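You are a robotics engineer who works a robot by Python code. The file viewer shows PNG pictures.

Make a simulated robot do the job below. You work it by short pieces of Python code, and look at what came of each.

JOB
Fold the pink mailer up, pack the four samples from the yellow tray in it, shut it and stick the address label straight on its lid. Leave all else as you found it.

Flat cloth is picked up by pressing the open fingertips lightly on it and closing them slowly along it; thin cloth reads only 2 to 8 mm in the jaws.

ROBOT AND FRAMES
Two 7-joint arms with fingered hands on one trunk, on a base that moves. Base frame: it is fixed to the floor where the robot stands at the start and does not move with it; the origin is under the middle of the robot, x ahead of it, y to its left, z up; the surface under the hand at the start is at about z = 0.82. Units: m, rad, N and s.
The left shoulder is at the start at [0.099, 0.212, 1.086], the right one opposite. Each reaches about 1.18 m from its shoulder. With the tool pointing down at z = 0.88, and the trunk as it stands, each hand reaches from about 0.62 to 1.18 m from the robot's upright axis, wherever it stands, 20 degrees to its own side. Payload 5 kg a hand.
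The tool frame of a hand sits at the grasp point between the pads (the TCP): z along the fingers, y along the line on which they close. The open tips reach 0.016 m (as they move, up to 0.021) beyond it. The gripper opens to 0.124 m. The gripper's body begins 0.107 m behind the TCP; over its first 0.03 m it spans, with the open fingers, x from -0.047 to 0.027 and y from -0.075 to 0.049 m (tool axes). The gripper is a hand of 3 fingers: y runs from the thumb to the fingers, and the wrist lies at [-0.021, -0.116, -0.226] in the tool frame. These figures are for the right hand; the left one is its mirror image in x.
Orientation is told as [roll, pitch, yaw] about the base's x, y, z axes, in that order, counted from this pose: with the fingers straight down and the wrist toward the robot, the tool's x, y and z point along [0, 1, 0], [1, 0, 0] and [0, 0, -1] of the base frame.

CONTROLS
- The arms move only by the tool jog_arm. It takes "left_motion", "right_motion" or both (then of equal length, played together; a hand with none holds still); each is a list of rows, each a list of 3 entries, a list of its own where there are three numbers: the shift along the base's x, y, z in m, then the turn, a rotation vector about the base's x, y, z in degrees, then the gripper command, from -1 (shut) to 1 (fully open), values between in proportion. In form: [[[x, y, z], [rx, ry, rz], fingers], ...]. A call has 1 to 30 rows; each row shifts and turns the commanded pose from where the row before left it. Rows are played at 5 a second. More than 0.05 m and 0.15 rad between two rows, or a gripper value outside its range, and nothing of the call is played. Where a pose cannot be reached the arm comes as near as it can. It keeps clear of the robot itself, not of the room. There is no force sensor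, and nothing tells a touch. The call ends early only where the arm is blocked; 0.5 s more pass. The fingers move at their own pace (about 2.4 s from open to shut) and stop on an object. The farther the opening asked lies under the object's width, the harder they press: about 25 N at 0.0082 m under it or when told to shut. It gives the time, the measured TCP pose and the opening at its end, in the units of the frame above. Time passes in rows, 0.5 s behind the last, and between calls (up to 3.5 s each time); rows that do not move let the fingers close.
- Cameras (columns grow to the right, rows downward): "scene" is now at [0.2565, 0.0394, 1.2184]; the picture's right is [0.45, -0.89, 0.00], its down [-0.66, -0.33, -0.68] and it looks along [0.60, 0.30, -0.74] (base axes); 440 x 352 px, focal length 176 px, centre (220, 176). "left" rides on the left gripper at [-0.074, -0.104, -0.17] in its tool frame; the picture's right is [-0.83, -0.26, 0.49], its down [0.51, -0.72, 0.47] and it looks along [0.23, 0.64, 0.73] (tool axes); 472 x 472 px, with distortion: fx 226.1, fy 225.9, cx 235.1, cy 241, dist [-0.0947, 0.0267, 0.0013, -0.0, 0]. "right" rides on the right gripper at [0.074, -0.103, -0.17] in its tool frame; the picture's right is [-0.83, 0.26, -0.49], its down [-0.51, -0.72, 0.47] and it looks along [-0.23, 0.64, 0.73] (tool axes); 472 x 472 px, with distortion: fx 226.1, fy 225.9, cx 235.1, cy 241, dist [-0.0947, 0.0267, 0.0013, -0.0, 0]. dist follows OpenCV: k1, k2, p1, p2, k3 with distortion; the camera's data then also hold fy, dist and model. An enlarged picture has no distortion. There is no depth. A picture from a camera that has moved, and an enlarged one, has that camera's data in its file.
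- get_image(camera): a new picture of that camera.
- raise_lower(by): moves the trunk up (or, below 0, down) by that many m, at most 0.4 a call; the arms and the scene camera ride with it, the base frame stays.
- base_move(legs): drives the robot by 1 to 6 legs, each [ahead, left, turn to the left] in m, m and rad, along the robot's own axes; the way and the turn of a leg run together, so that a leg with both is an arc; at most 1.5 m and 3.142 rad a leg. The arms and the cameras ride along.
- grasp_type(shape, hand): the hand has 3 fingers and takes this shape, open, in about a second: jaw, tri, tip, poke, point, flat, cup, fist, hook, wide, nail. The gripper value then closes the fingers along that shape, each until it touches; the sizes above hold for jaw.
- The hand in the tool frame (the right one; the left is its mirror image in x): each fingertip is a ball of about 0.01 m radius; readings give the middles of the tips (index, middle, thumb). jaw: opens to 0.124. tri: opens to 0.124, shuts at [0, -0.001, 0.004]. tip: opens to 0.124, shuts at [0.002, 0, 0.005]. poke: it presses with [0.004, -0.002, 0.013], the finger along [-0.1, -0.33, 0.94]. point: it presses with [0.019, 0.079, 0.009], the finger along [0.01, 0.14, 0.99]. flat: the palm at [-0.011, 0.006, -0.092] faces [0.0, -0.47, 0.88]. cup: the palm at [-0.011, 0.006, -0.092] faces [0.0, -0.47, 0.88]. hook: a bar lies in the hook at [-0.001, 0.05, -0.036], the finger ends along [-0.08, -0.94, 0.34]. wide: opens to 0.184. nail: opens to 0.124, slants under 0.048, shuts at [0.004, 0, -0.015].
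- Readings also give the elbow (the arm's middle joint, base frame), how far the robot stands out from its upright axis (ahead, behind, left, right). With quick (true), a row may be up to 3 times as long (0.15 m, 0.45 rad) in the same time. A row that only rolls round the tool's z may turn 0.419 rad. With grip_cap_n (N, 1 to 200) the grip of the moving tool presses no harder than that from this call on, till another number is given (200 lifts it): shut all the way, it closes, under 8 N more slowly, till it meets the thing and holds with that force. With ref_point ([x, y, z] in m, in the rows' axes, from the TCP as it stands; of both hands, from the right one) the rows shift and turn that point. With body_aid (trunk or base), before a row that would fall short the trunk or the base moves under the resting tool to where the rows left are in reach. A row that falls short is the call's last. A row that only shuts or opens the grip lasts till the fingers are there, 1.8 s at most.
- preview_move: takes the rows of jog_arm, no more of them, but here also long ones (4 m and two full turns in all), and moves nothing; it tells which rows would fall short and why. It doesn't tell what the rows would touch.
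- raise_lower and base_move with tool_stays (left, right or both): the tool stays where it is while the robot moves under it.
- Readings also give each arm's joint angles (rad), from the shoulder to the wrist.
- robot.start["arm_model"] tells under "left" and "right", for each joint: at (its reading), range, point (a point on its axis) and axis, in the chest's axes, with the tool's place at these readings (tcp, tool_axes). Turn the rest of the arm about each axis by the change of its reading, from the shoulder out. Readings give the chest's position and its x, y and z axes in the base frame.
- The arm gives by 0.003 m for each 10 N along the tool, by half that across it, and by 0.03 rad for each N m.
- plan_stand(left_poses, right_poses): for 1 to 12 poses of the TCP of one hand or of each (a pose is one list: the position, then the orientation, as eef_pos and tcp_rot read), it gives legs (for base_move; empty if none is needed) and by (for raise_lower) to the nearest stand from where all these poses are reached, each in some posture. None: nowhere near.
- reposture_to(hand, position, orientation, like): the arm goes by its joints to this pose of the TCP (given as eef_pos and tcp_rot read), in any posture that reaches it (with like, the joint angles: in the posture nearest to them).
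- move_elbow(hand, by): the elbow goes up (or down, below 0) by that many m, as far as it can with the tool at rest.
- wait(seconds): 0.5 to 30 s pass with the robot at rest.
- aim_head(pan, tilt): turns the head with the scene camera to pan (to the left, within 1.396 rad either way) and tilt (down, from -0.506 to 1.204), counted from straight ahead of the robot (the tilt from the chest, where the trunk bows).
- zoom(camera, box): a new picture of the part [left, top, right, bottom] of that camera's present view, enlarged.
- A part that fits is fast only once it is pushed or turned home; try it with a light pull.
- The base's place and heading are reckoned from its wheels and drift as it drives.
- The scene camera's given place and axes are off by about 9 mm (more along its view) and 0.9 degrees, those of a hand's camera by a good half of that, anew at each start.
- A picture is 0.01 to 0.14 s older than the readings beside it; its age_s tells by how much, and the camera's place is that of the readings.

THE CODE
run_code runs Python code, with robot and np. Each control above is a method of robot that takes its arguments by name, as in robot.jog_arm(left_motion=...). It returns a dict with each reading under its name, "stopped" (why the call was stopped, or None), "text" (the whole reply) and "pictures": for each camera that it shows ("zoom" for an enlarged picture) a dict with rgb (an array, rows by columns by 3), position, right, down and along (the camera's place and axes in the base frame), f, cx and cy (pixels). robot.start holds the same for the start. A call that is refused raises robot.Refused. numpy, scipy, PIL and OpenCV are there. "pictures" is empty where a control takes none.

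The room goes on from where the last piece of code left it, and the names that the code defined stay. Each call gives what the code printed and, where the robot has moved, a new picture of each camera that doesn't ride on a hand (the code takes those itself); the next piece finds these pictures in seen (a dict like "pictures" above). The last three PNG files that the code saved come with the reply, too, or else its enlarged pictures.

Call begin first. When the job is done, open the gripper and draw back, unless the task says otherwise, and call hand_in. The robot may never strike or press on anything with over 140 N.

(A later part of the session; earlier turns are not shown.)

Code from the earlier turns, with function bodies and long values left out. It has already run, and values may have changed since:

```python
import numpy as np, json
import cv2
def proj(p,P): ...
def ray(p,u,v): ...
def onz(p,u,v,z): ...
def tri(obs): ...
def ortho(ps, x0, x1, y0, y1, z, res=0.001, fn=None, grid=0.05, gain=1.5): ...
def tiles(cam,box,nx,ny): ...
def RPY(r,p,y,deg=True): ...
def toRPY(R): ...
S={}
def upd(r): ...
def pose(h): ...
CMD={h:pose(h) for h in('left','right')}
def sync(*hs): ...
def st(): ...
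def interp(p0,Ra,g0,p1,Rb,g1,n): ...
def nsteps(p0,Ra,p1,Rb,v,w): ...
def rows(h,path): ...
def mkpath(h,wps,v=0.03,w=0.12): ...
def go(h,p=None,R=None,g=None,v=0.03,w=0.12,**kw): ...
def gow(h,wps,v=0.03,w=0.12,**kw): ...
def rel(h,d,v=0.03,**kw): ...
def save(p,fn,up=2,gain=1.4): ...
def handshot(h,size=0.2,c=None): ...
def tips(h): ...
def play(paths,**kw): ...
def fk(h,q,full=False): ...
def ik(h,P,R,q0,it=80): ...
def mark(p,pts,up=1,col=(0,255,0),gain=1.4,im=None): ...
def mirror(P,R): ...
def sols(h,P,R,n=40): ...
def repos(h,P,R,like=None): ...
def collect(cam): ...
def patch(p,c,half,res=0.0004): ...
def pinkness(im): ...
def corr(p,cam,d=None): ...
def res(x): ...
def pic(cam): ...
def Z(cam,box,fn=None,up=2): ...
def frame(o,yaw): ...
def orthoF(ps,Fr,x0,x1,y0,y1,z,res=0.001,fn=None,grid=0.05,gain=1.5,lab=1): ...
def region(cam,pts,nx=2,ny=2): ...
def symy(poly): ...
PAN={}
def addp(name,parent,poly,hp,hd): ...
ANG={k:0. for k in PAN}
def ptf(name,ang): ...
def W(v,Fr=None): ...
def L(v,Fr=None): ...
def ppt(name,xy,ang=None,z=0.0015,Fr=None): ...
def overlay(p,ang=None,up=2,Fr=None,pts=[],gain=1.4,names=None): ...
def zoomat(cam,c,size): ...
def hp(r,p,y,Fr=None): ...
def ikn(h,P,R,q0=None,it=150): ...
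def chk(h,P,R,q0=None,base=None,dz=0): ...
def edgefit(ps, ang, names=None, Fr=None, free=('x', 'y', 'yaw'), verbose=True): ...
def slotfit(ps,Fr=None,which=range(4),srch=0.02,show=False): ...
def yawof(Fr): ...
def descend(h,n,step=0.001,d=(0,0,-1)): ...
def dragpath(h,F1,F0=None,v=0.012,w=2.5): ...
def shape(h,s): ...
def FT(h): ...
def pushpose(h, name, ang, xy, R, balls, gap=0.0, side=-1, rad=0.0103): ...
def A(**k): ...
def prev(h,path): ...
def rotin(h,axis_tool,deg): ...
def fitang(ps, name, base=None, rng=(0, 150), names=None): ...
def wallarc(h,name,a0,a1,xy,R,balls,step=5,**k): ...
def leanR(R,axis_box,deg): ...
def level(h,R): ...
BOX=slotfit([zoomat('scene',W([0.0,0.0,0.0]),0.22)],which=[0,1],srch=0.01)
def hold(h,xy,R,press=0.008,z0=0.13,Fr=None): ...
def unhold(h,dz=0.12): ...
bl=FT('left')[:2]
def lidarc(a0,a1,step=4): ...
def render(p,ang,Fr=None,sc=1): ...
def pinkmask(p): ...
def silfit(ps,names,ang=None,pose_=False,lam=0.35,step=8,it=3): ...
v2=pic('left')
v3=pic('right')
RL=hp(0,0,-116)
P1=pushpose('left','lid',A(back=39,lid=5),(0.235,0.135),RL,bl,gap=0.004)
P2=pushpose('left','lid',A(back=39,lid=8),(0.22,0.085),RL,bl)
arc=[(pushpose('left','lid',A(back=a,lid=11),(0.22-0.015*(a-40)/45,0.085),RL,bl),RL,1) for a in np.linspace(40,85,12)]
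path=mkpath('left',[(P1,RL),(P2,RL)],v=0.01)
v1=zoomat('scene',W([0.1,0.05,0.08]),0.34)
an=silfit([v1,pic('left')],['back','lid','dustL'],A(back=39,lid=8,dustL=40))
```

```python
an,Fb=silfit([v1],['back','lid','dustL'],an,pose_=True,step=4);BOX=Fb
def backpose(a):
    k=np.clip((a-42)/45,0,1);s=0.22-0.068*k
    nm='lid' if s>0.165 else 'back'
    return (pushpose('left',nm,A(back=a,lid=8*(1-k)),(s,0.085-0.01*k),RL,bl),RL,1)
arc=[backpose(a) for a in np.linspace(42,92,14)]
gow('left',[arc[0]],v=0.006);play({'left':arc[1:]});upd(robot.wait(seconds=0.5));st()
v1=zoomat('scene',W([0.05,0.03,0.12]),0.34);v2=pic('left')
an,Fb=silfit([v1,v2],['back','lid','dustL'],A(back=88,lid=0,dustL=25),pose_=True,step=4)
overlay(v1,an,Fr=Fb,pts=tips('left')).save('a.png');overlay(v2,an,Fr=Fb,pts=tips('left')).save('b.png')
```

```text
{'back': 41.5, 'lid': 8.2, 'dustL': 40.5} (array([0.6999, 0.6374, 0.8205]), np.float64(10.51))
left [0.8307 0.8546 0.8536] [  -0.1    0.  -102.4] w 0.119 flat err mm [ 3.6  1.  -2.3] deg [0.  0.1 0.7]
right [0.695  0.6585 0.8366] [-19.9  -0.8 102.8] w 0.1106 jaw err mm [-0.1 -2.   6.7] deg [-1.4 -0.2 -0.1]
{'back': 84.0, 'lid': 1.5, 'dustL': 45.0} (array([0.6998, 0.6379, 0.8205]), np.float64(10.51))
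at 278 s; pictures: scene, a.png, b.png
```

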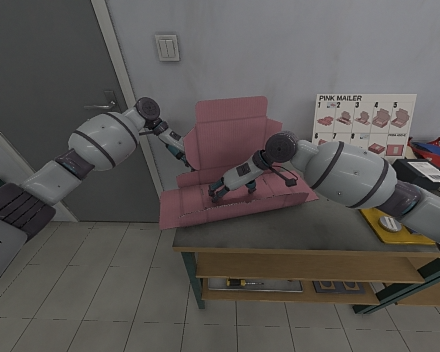

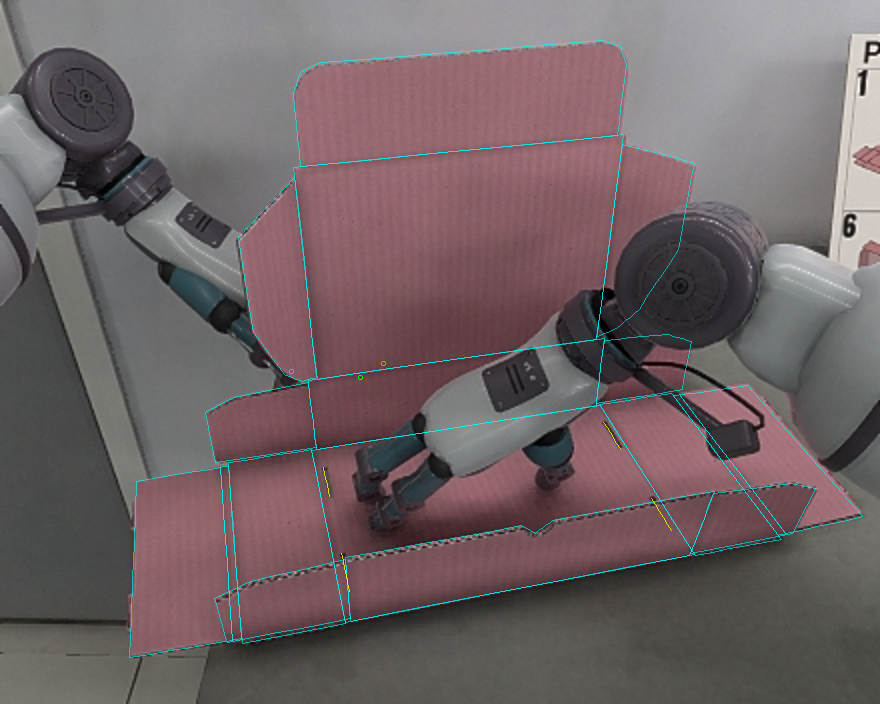

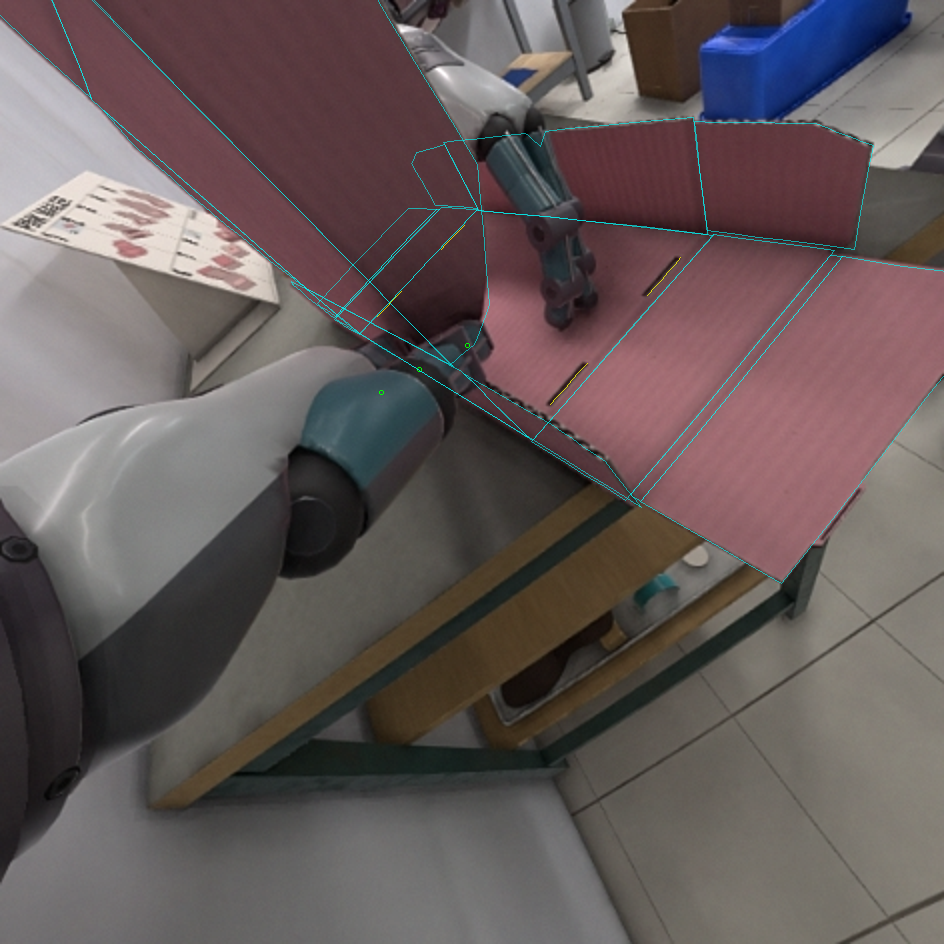

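```python
BOX=Fb
arc=[backpose(a) for a in np.linspace(92,118,8)]
play({'left':arc[1:]});upd(robot.wait(seconds=0.5));st();print(FT('left'))
v1=zoomat('scene',W([0.0,0.03,0.12]),0.34);v2=pic('left')
an,Fb=silfit([v1,v2],['back','lid','dustL'],A(back=110,lid=0,dustL=40),pose_=True,step=4)
overlay(v1,an,Fr=Fb,pts=tips('left')).save('a.png');overlay(v2,an,Fr=Fb,pts=tips('left')).save('b.png')
print(L(fk('right',S['right_joint angles'],True)[2][4:]))
```

```text
left [0.8    0.852  0.8537] [   0.9   -0.1 -101.8] w 0.0 flat err mm [ 3.5  3.6 -4.3] deg [-0.2 -0.8  1.3]
right [0.6937 0.6579 0.8379] [-19.7  -0.7 102.2] w 0.1123 jaw err mm [-1.4 -2.6  8. ] deg [-1.5  0.  -0.7]
[[-0.0162  0.1204 -0.032 ]
 [ 0.015   0.1312 -0.0238]
 [-0.053   0.0688 -0.0575]]
{'back': 95.5, 'lid': -1.8, 'dustL': 29.0} (array([0.6899, 0.631 , 0.8205]), np.float64(12.91))
[[-0.2659 -0.3065  0.1828]
 [-0.0549 -0.0997  0.2364]
 [-0.0411 -0.0657  0.1955]]
at 283 s; pictures: scene, a.png, b.png
```

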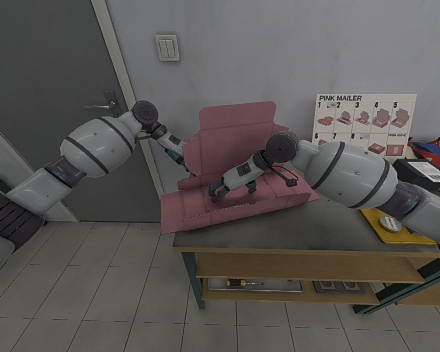

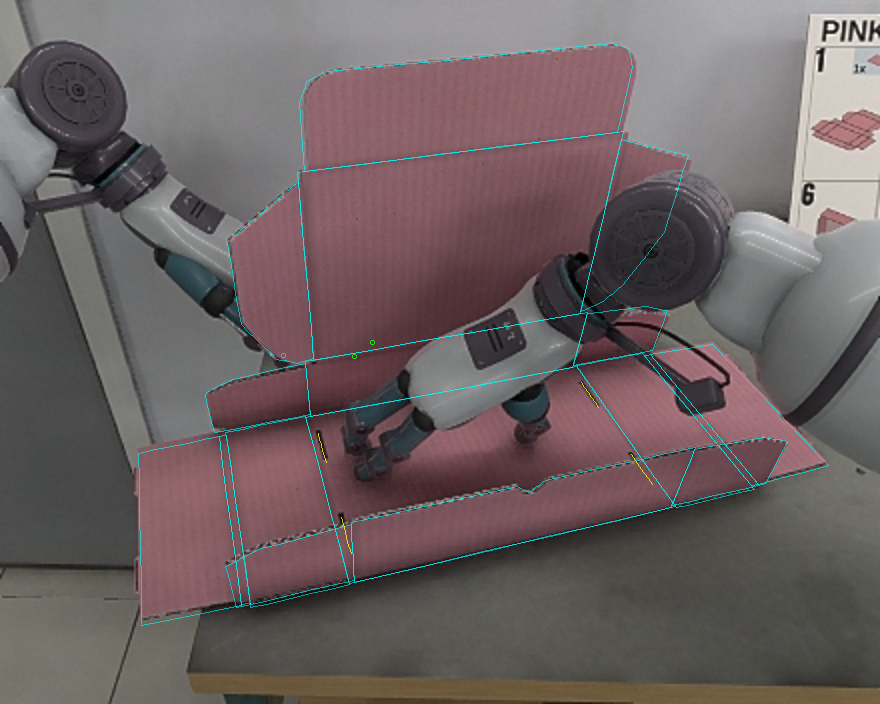

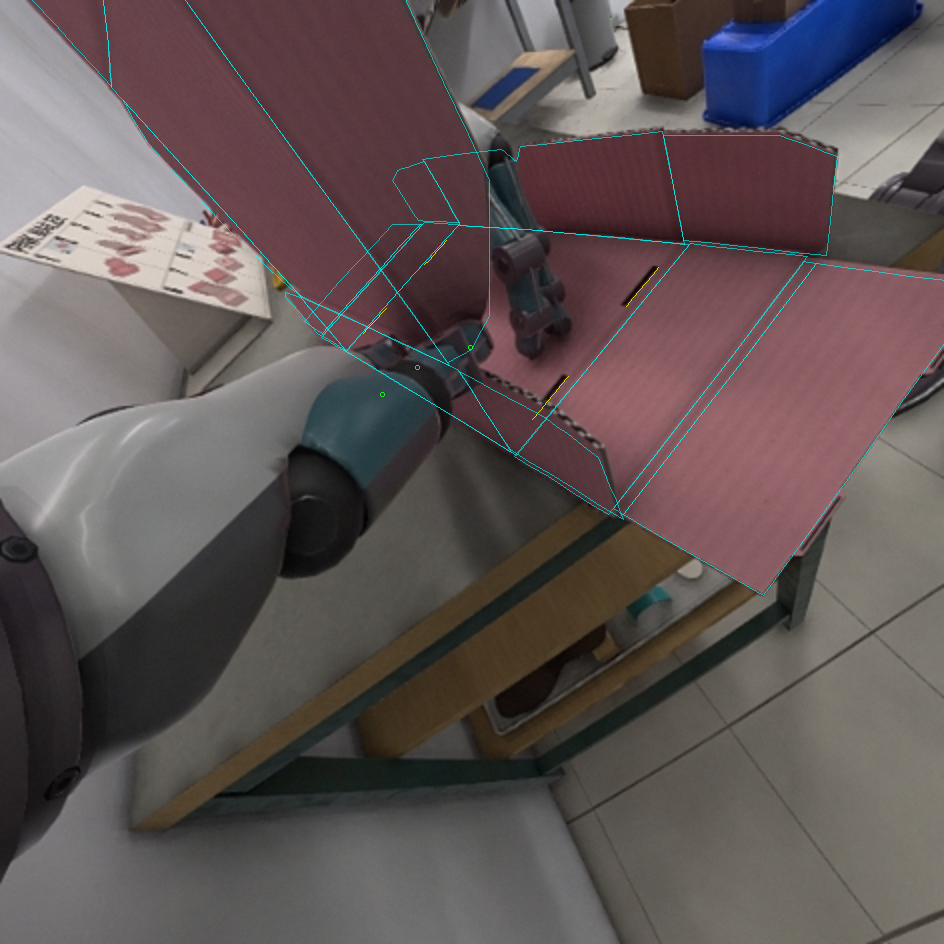

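```python
BOX=Fb
c=W([0.085,0.18,0.02])
save(zoomat('left',c,0.09),'a.png');save(zoomat('scene',c,0.1),'b.png');save(zoomat('scene',W([0.085,-0.18,0.03]),0.12),'c.png')
```

```text
at 287 s; pictures: a.png, b.png, c.png
```

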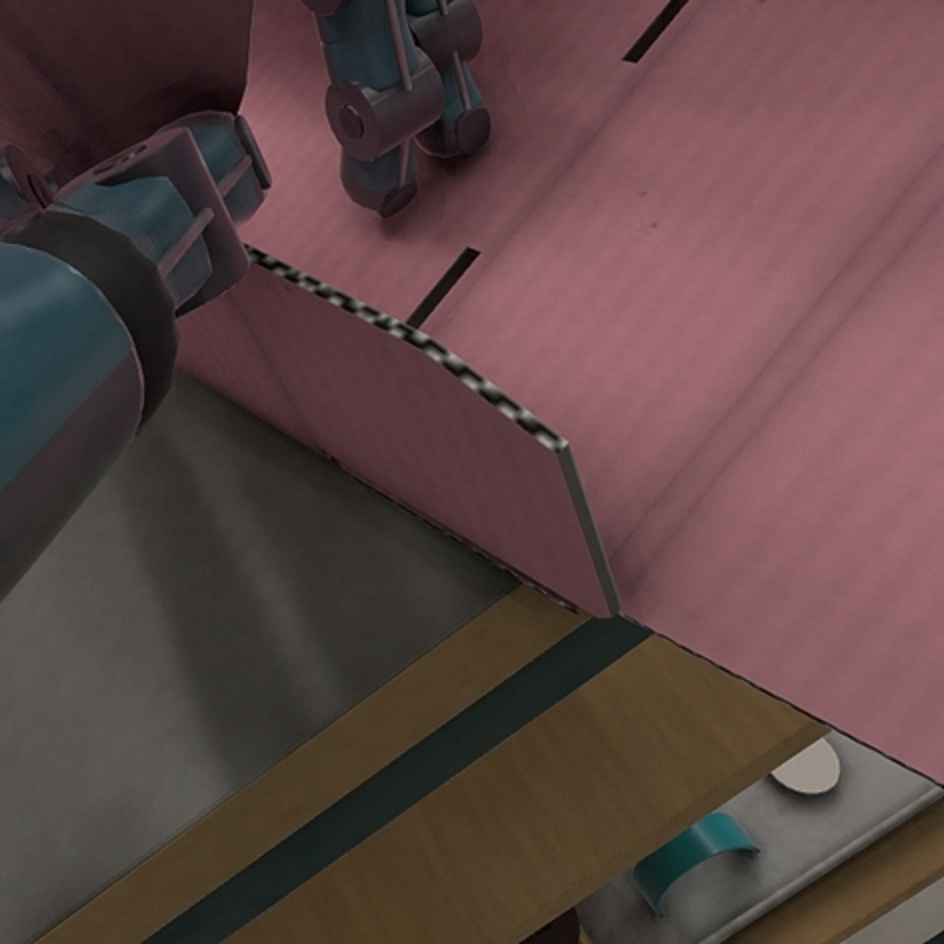

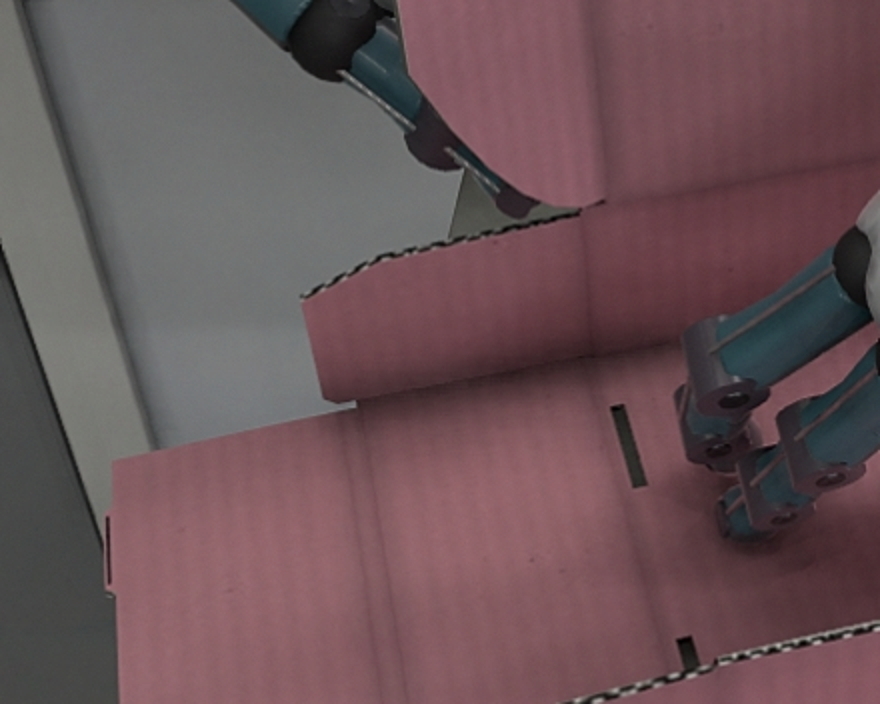

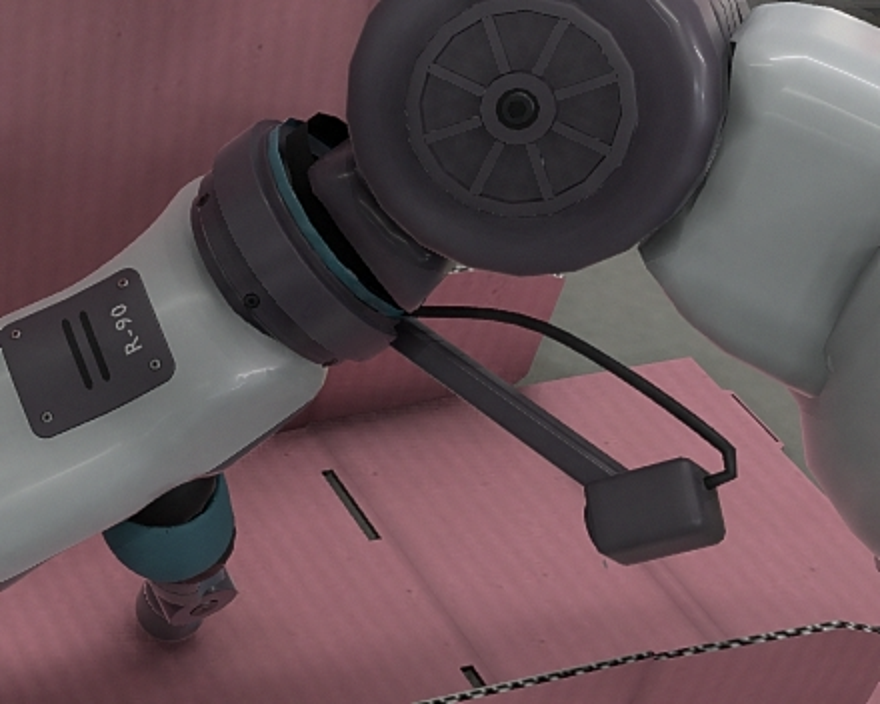

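```python
RL=hp(0,0,-118)
def backpose(a,s=0.158,y=0.06): return (pushpose('left','back',A(back=a),(s,y),RL,bl),RL,1)
gow('left',[backpose(85,y=0.075),backpose(65,y=0.075),backpose(48)],v=0.008)
unhold('right',0.03);upd(robot.wait(seconds=0.5))
v1=zoomat('scene',W([0.03,0.03,0.1]),0.34);v2=pic('left')
an,Fb=silfit([v1,v2],['back','lid','dustL'],A(back=62,lid=0,dustL=25),pose_=True,step=4);BOX=Fb;ANG=an
overlay(v1,an,Fr=Fb,pts=tips('left')).save('a.png')
RHh=leanR(hp(0,0,90),[0,1,0],-32);print(chk('right',W([0,0.04,0.01]),RHh))
hold('right',(-0.002,0.04),RHh,press=0.014,z0=0.04);upd(robot.wait(seconds=0.5));st();print([L(t) for t in tips('right')],S['right_elbow'])
overlay(zoomat('scene',W([0.0,0.0,0.05]),0.3),pts=tips('right')).save('b.png')
```

```text
{'back': 66.0, 'lid': 0.0, 'dustL': 35.0} (array([0.6865, 0.6236, 0.8205]), np.float64(12.91))
err 0.0000 margin 0.47 q [ 1.48  0.82 -1.04  2.04  1.33 -0.96 -1.  ] elb [0.35 0.17 0.96]
left [0.8603 0.8438 0.8288] [   0.2   -0.1 -104.9] w 0.1189 flat err mm [ 1.9 -0.3 -0.8] deg [-0.1 -0.2  0.2]
right [0.6758 0.6605 0.835 ] [-32.4  -2.2 102.9] w 0.1185 jaw err mm [ 0.2 -1.6 10.5] deg [ 0.1 -0.4 -0. ]
[array([-0.0065,  0.1095,  0.0093]), array([0.0135, 0.1103, 0.0216]), array([ 0.0012, -0.0347,  0.011 ])] [0.3453, 0.1639, 0.9725]
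at 298 s; pictures: scene, a.png, b.png
```

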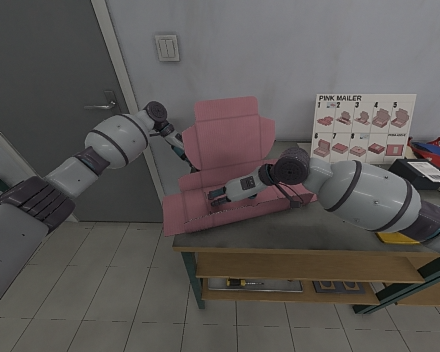

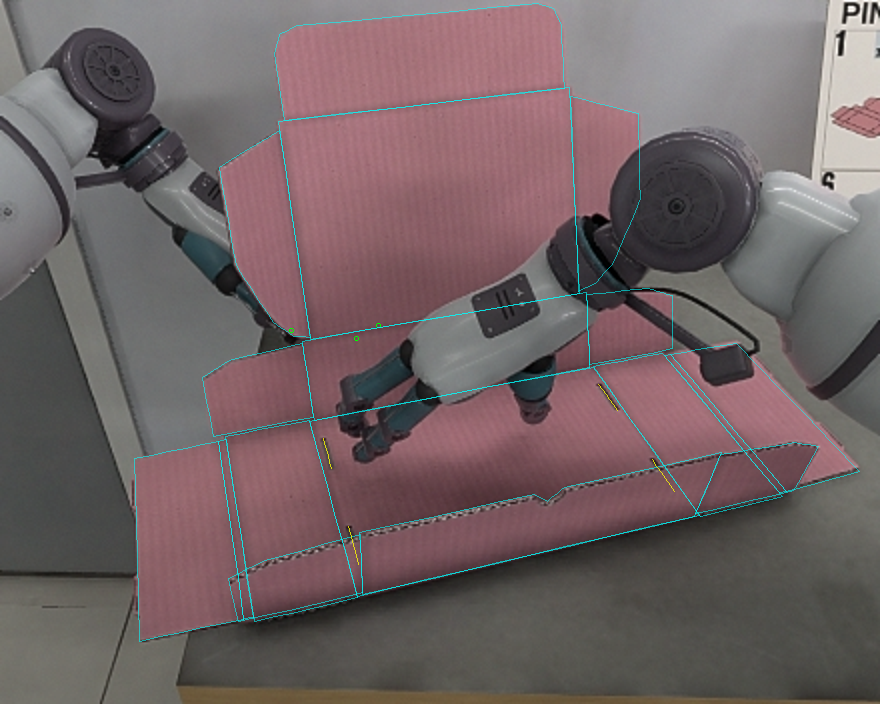

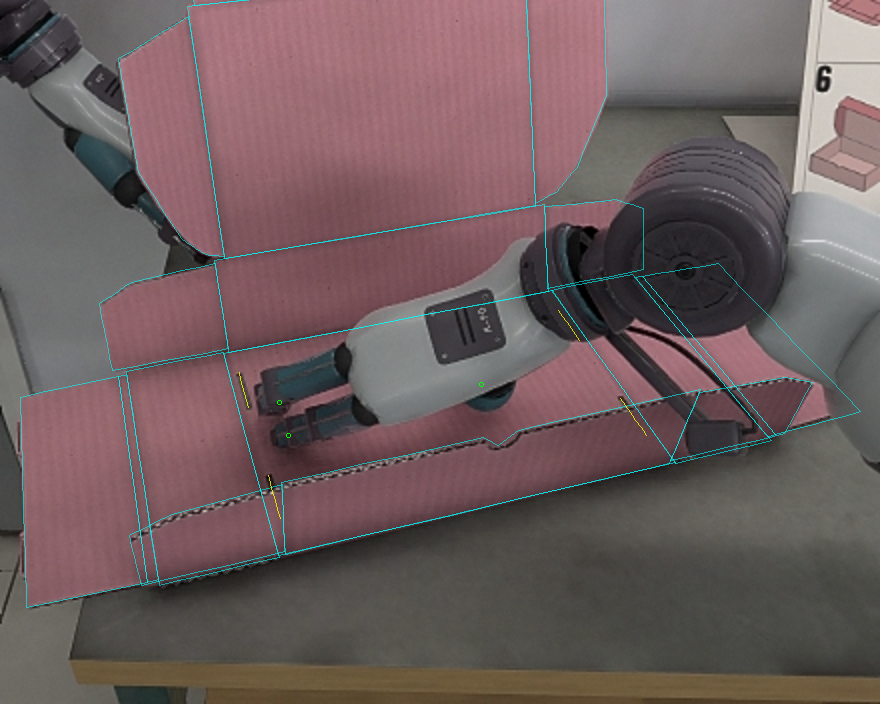

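```python
def look(names,c=(0,0.0,0.1),size=0.34,cams=('left',),init=None,pose_=True,fn=('a.png','b.png','c.png'),step=4):
    vs=[zoomat('scene',W(c),size)]+[pic(k) for k in cams]
    r=silfit(vs,names,init,pose_=pose_,step=step)
    an,F=r if pose_ else (r,BOX)
    for v,f in zip(vs,fn): overlay(v,an,Fr=F,pts=tips('left')+tips('right')).save(f)
    return an,F
arc=[backpose(a,s=0.160) for a in np.linspace(60,115,15)]
gow('left',[arc[0]],v=0.008);play({'left':arc[1:]});upd(robot.wait(seconds=0.5));st();print(FT('left'))
an,Fb=look(['back','lid','dustL'],init=A(back=106))
```

```text
left [0.7898 0.8197 0.8665] [  -0.1   -0.2 -104.5] w 0.1189 flat err mm [ 3.3 -1.2  1. ] deg [-0.2  0.1  0.6]
right [0.6759 0.6606 0.8356] [-32.3  -1.9 102.7] w 0.1132 jaw err mm [ 0.3 -1.5 11.1] deg [-0.1 -0.4 -0.3]
[[-0.0164  0.1185 -0.0304]
 [ 0.015   0.1312 -0.0238]
 [-0.0522  0.07   -0.0576]]
{'back': 106.0, 'lid': 8.5, 'dustL': 41.5} (array([0.6853, 0.6243, 0.8205]), np.float64(13.11))
at 304 s; pictures: scene, a.png, b.png
```

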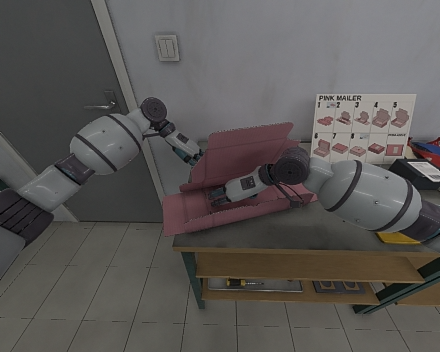

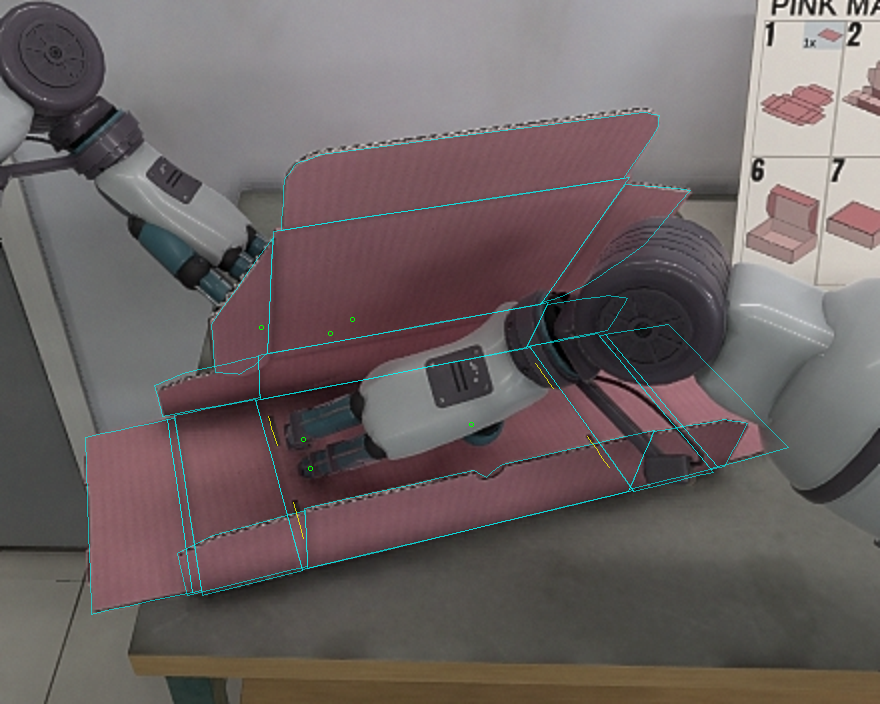

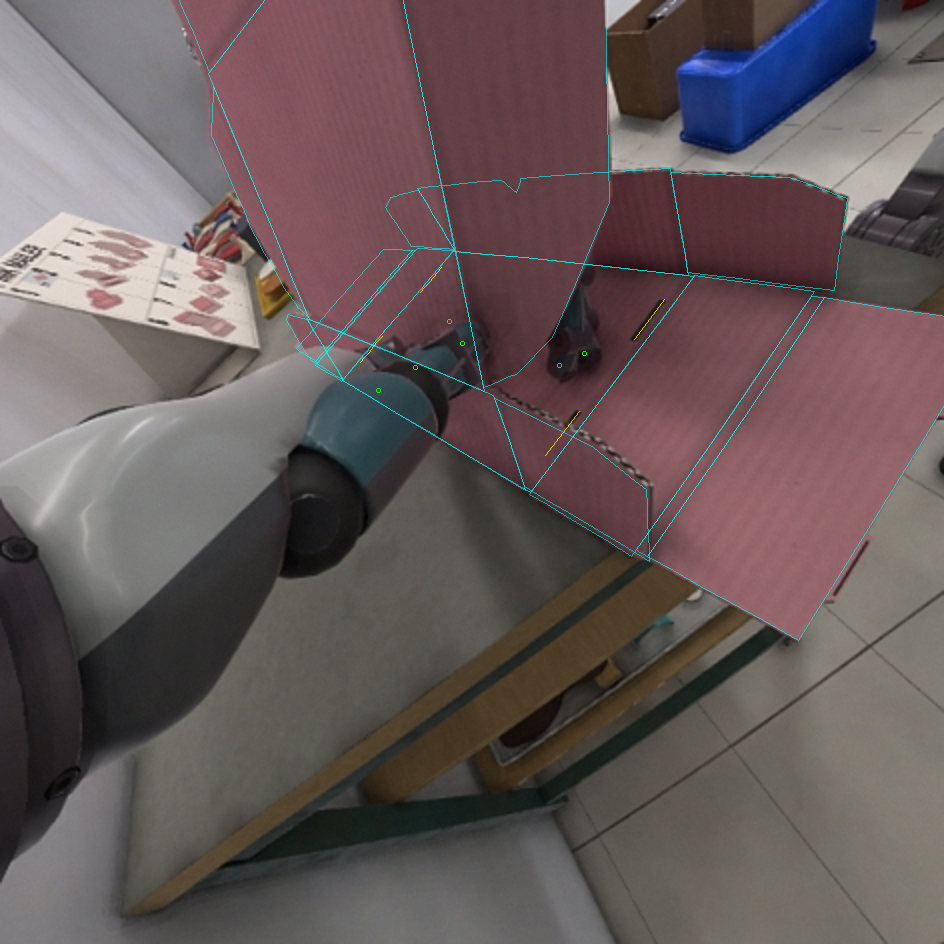

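```python
arc=[backpose(a,s=0.160-0.008*(a-115)/14) for a in np.linspace(115,129,6)]
play({'left':arc[1:]});upd(robot.wait(seconds=0.5));st();print(FT('left'))
an,Fb=look(['back','lid','dustL','dustR'],init=A(back=120,lid=2),fn=('a.png',))
BOX=Fb
gow('left',[backpose(110),backpose(90),backpose(70)],v=0.008);upd(robot.wait(seconds=1))
an,Fb=look(['back','lid','dustL','dustR'],init=A(back=88,lid=0),fn=('b.png','c.png'))
```

```text
left [0.7764 0.8182 0.854 ] [   0.1   -0.6 -104.5] w 0.0002 flat err mm [2.8 0.2 0.4] deg [-0.6  0.   0.6]
right [0.6759 0.6606 0.8356] [-32.3  -1.9 102.7] w 0.1132 jaw err mm [ 0.3 -1.5 11.1] deg [-0.1 -0.4 -0.3]
[[-0.016   0.119  -0.0289]
 [ 0.015   0.1312 -0.0238]
 [-0.0522  0.07   -0.0576]]
{'back': 123.5, 'lid': 2.8, 'dustL': 50.0, 'dustR': -16.0} (array([0.6859, 0.626 , 0.8205]), np.float64(12.91))
{'back': 96.0, 'lid': 1.0, 'dustL': 42.5, 'dustR': -3.0} (array([0.6842, 0.6246, 0.8205]), np.float64(12.91))
at 315 s; pictures: scene, a.png, b.png, c.png
```

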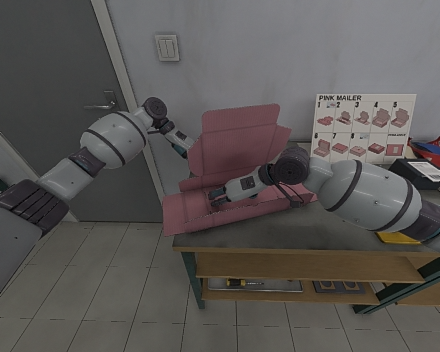

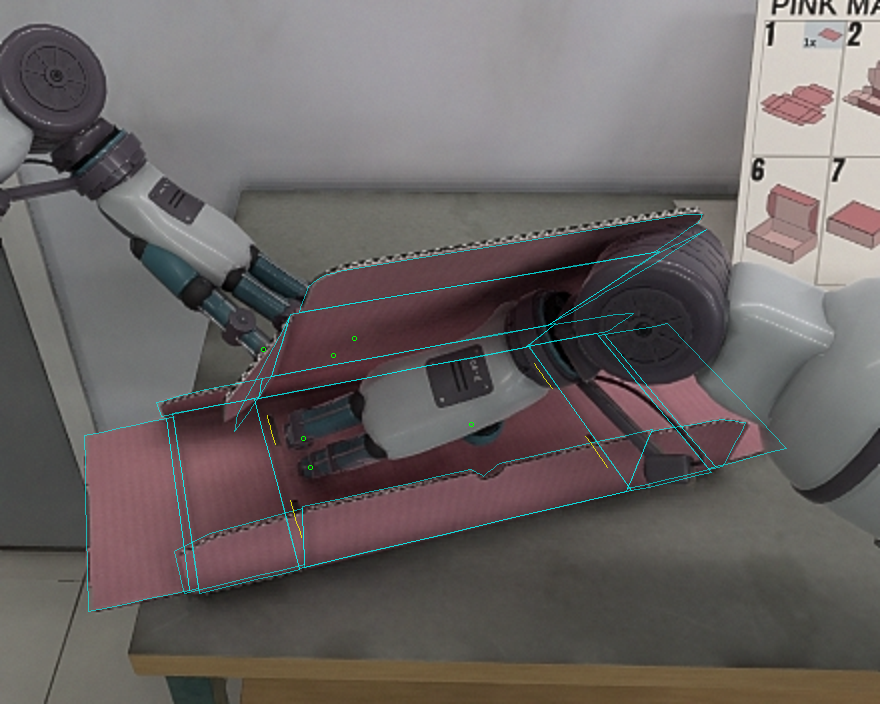

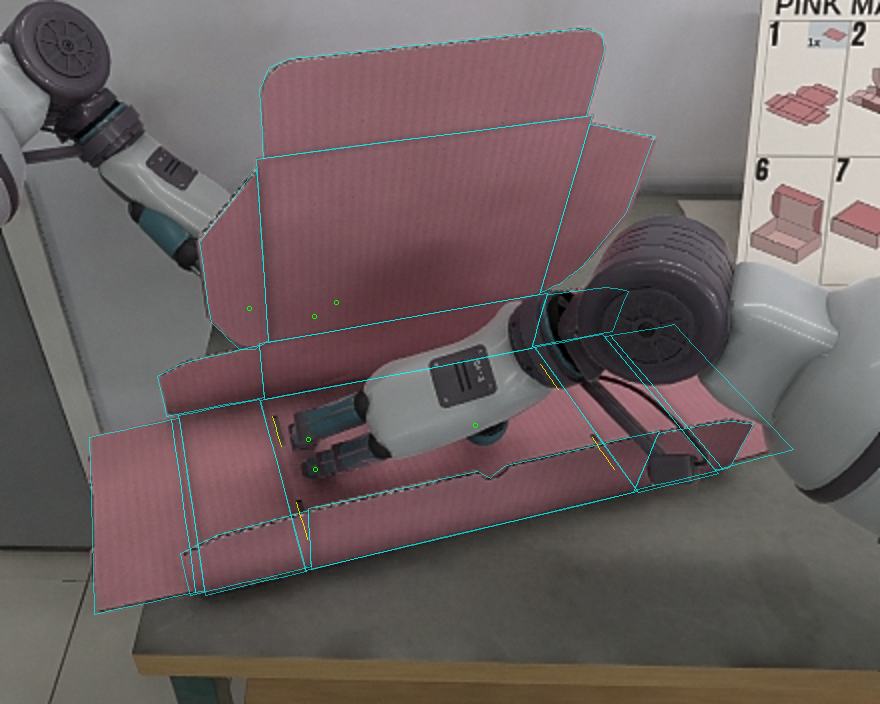

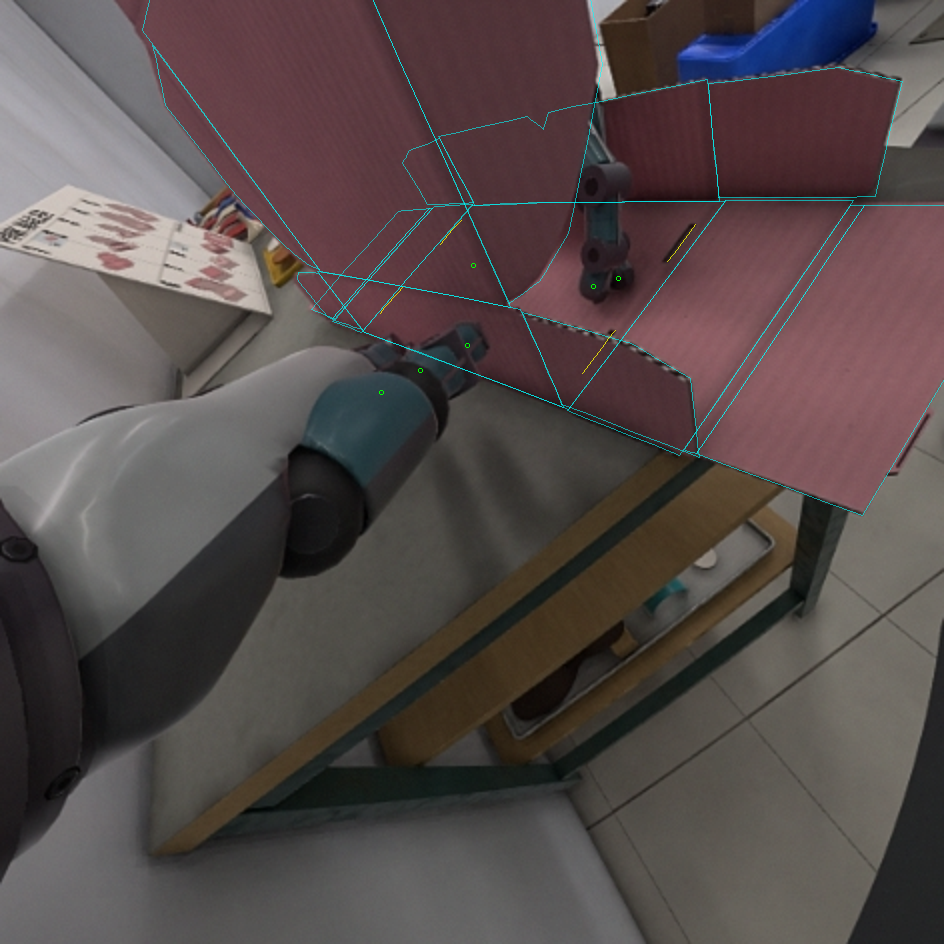

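```python
ANG=an;BOX=slotfit([zoomat('scene',W([0,0.05,0]),0.2)],which=[0,2],srch=0.006)
rel('right',[0,0,0.004],v=0.002)
mid=FT('left')[1]
RD=hp(0,0,-10)
p0=CMD['left'][0]
Pd=pushpose('left','dustL',A(),(0.255,0.175),RD,mid,side=1,gap=0.012)
print([L(Pd+RD@t) for t in FT('left')])
path=mkpath('left',[(p0+BOX[1]@[0.01,0.16,0.03],None),(W([0.05,0.42,0.17]),hp(0,0,-80)),(Pd+BOX[1]@[-0.06,0.08,0.02],RD),(Pd+BOX[1]@[-0.05,0.0,0.0],RD)])
print(prev('left',path+[(Pd,RD,1)]))
```

```text
slot 0 score 0.92 [-0.8 -2.4]
slot 2 score 0.27 [ 6.  -2.8]
too few
[array([0.0037, 0.1172, 0.163 ]), array([0.0225, 0.1458, 0.1572]), array([-0.0495,  0.0902,  0.191 ])]
left hand would fall short: row 11, 12, 13, 14, 15, 16 (row 11: joint 4 at its end (1 is at the shoulder); short by 0.01 m and 0.035 rad; another posture of the arm reaches the last pose; with body_aid the robot looks for a place from which the rows are in reach)
left fingertips at the last pose, as now bent (base frame): [[0.666, 0.741, 0.983], [0.678, 0.773, 0.977], [0.62, 0.703, 1.011]]
at 318 s; pictures: scene, 587_zoom.png
```

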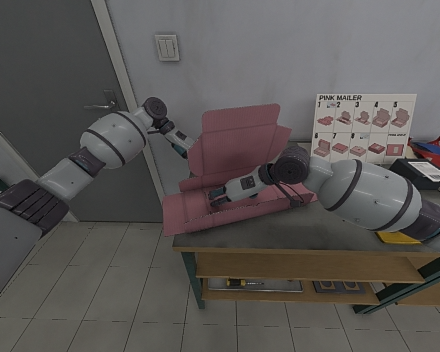

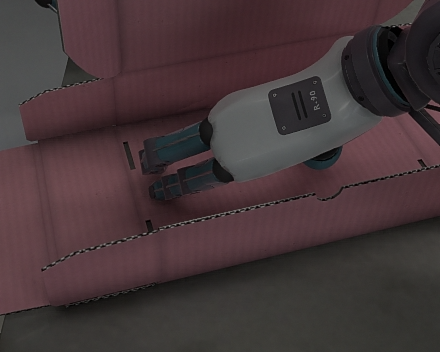

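```python
gow('left',[(p0+BOX[1]@[0.01,0.16,0.03],None),(W([0.08,0.42,0.17]),hp(0,0,-80))])
shape('left','tip');upd(robot.wait(seconds=1.5));print(FT('left'));idx=FT('left')[0]
RD=hp(0,-10,-10)
Pd=pushpose('left','dustL',A(),(0.255,0.177),RD,idx,side=1,gap=0.010)
print([L(Pd+RD@t) for t in FT('left')])
path=mkpath('left',[(Pd+BOX[1]@[-0.04,0.12,0.03],hp(0,-10,-25)),(Pd+BOX[1]@[-0.04,0.0,0.01],RD)])
print(prev('left',path+[(Pd,RD,1)]))
```

```text
[[ 0.0008  0.0712  0.0028]
 [ 0.0132 -0.0055 -0.0562]
 [ 0.0001 -0.0737  0.0011]]
[array([0.0226, 0.1486, 0.1572]), array([-0.0597,  0.1757,  0.202 ]), array([-0.1184,  0.1728,  0.1337])]
left hand would fall short: row 8, 9 (row 8: joint 4 at its end (1 is at the shoulder); short by 0.022 m and 0.105 rad; another posture of the arm reaches the last pose; with body_aid the robot looks for a place from which the rows are in reach)
left fingertips at the last pose, as now bent (base frame): [[0.678, 0.775, 0.976], [0.592, 0.783, 1.021], [0.536, 0.767, 0.952]]
at 326 s; pictures: scene
```

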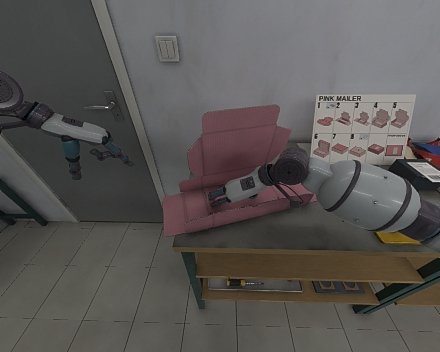

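```python
unhold('right',0.03);go('right',W([-0.05,0.0,0.13]),leanR(hp(0,0,90),[0,1,0],-20));go('right',W([-0.08,-0.2,0.2]),hp(0,0,60))
upd(robot.base_move(legs=[[-0.11,-0.02,0]]));sync();print(S['robot x, y, heading'])
upd(robot.aim_head(pan=0.0,tilt=0.6))
an,Fb=look(['back','lid','dustL','dustR','front'],cams=('right',));ANG=an;BOX=Fb
BOX=slotfit([zoomat('scene',W([0,0.0,0]),0.2)],which=[0,1],srch=0.006)
```

```text
[-0.1102, 0.7196, -0.04]
{'back': 97.0, 'lid': 0.8, 'dustL': 39.0, 'dustR': 0.0, 'front': 89.0} (array([0.6866, 0.6231, 0.8205]), np.float64(13.51))
slot 0 score 0.89 [0.  0.4]
slot 1 score 0.89 [-1.2  0.4]
box [0.6859 0.6235 0.8205] 13.24833297337162
at 340 s; pictures: scene, a.png, b.png
```

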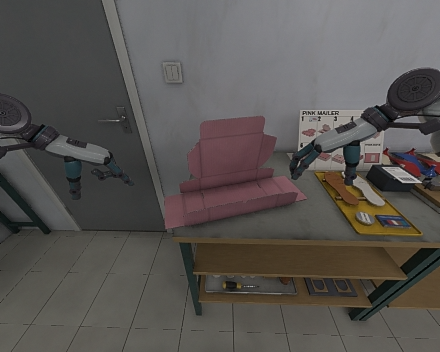

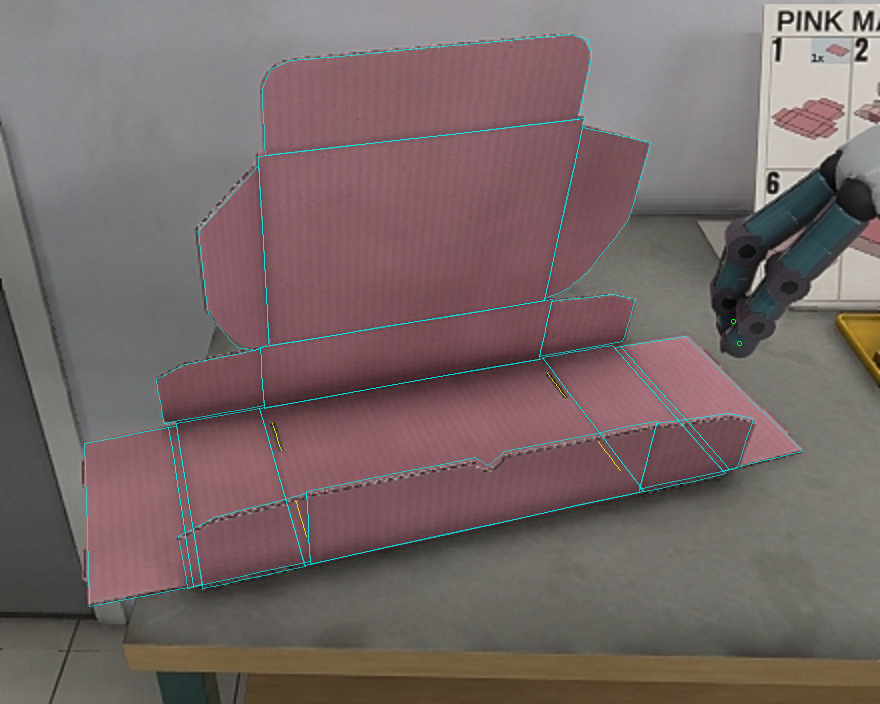

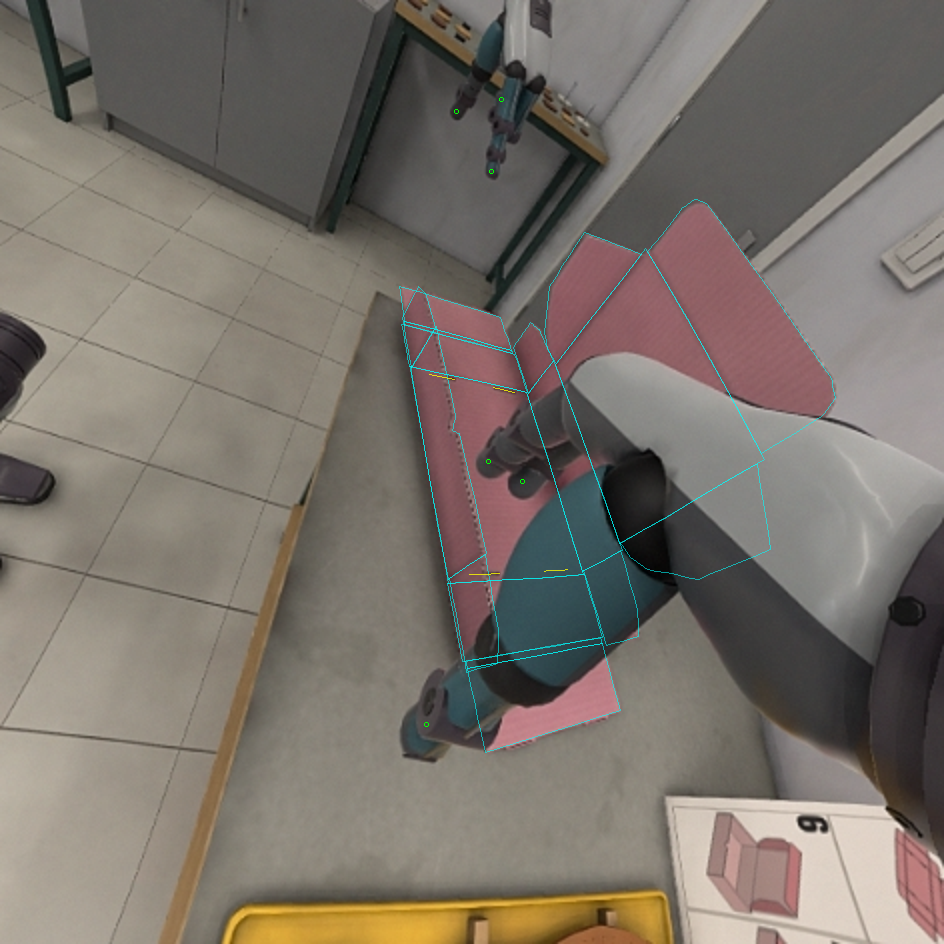

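```python
hold('right',(-0.02,-0.01),leanR(hp(0,0,90),[0,1,0],-8),press=0.008,z0=0.14)
RD=hp(0,-10,-10)
def dpose(k): return (pushpose('left','dustL',A(dustL=39-55*k,back=97-16*k,lid=-6*k),(0.255,0.177),RD,idx,side=1),RD,1)
Pd=pushpose('left','dustL',A(),(0.255,0.177),RD,idx,side=1,gap=0.010)
path=mkpath('left',[(Pd+BOX[1]@[-0.04,0.12,0.03],hp(0,-10,-25)),(Pd+BOX[1]@[-0.04,0.0,0.01],RD)])
print(prev('left',path+[(Pd,RD,1)]))
play({'left':path});go('left',Pd,v=0.012)
arc=[dpose(k) for k in np.linspace(0,1,14)];play({'left':arc});upd(robot.wait(seconds=0.5));st()
an,Fb=look(['back','lid','dustL'],cams=('left',),init=A(back=82,dustL=-10,lid=-5),pose_=False,fn=('a.png',))
play({'left':arc[::-1]});go('left',Pd+BOX[1]@[-0.02,0,0]);upd(robot.wait(seconds=1))
an,Fb=look(['back','lid','dustL'],cams=('left',),init=A(back=92,dustL=15,lid=0),pose_=False,fn=('b.png','c.png'))
```

```text
every row is in reach
left [0.7008 0.8223 0.9705] [ -0.3 -10.1   3.1] w 0.1241 tip err mm [ 0.1  0.4 -0.2] deg [-0.3 -0.1 -0.2]
right [0.667  0.6086 0.8354] [ -8.1  -0.8 103.3] w 0.1095 jaw err mm [-1.7 -0.6  6.2] deg [-0.8 -0.3  0.1]
{'back': 67.5, 'lid': -8.0, 'dustL': -8.5} 
{'back': 71.5, 'lid': -6.5, 'dustL': 55.0}
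at 365 s; pictures: scene, a.png, b.png, c.png
```

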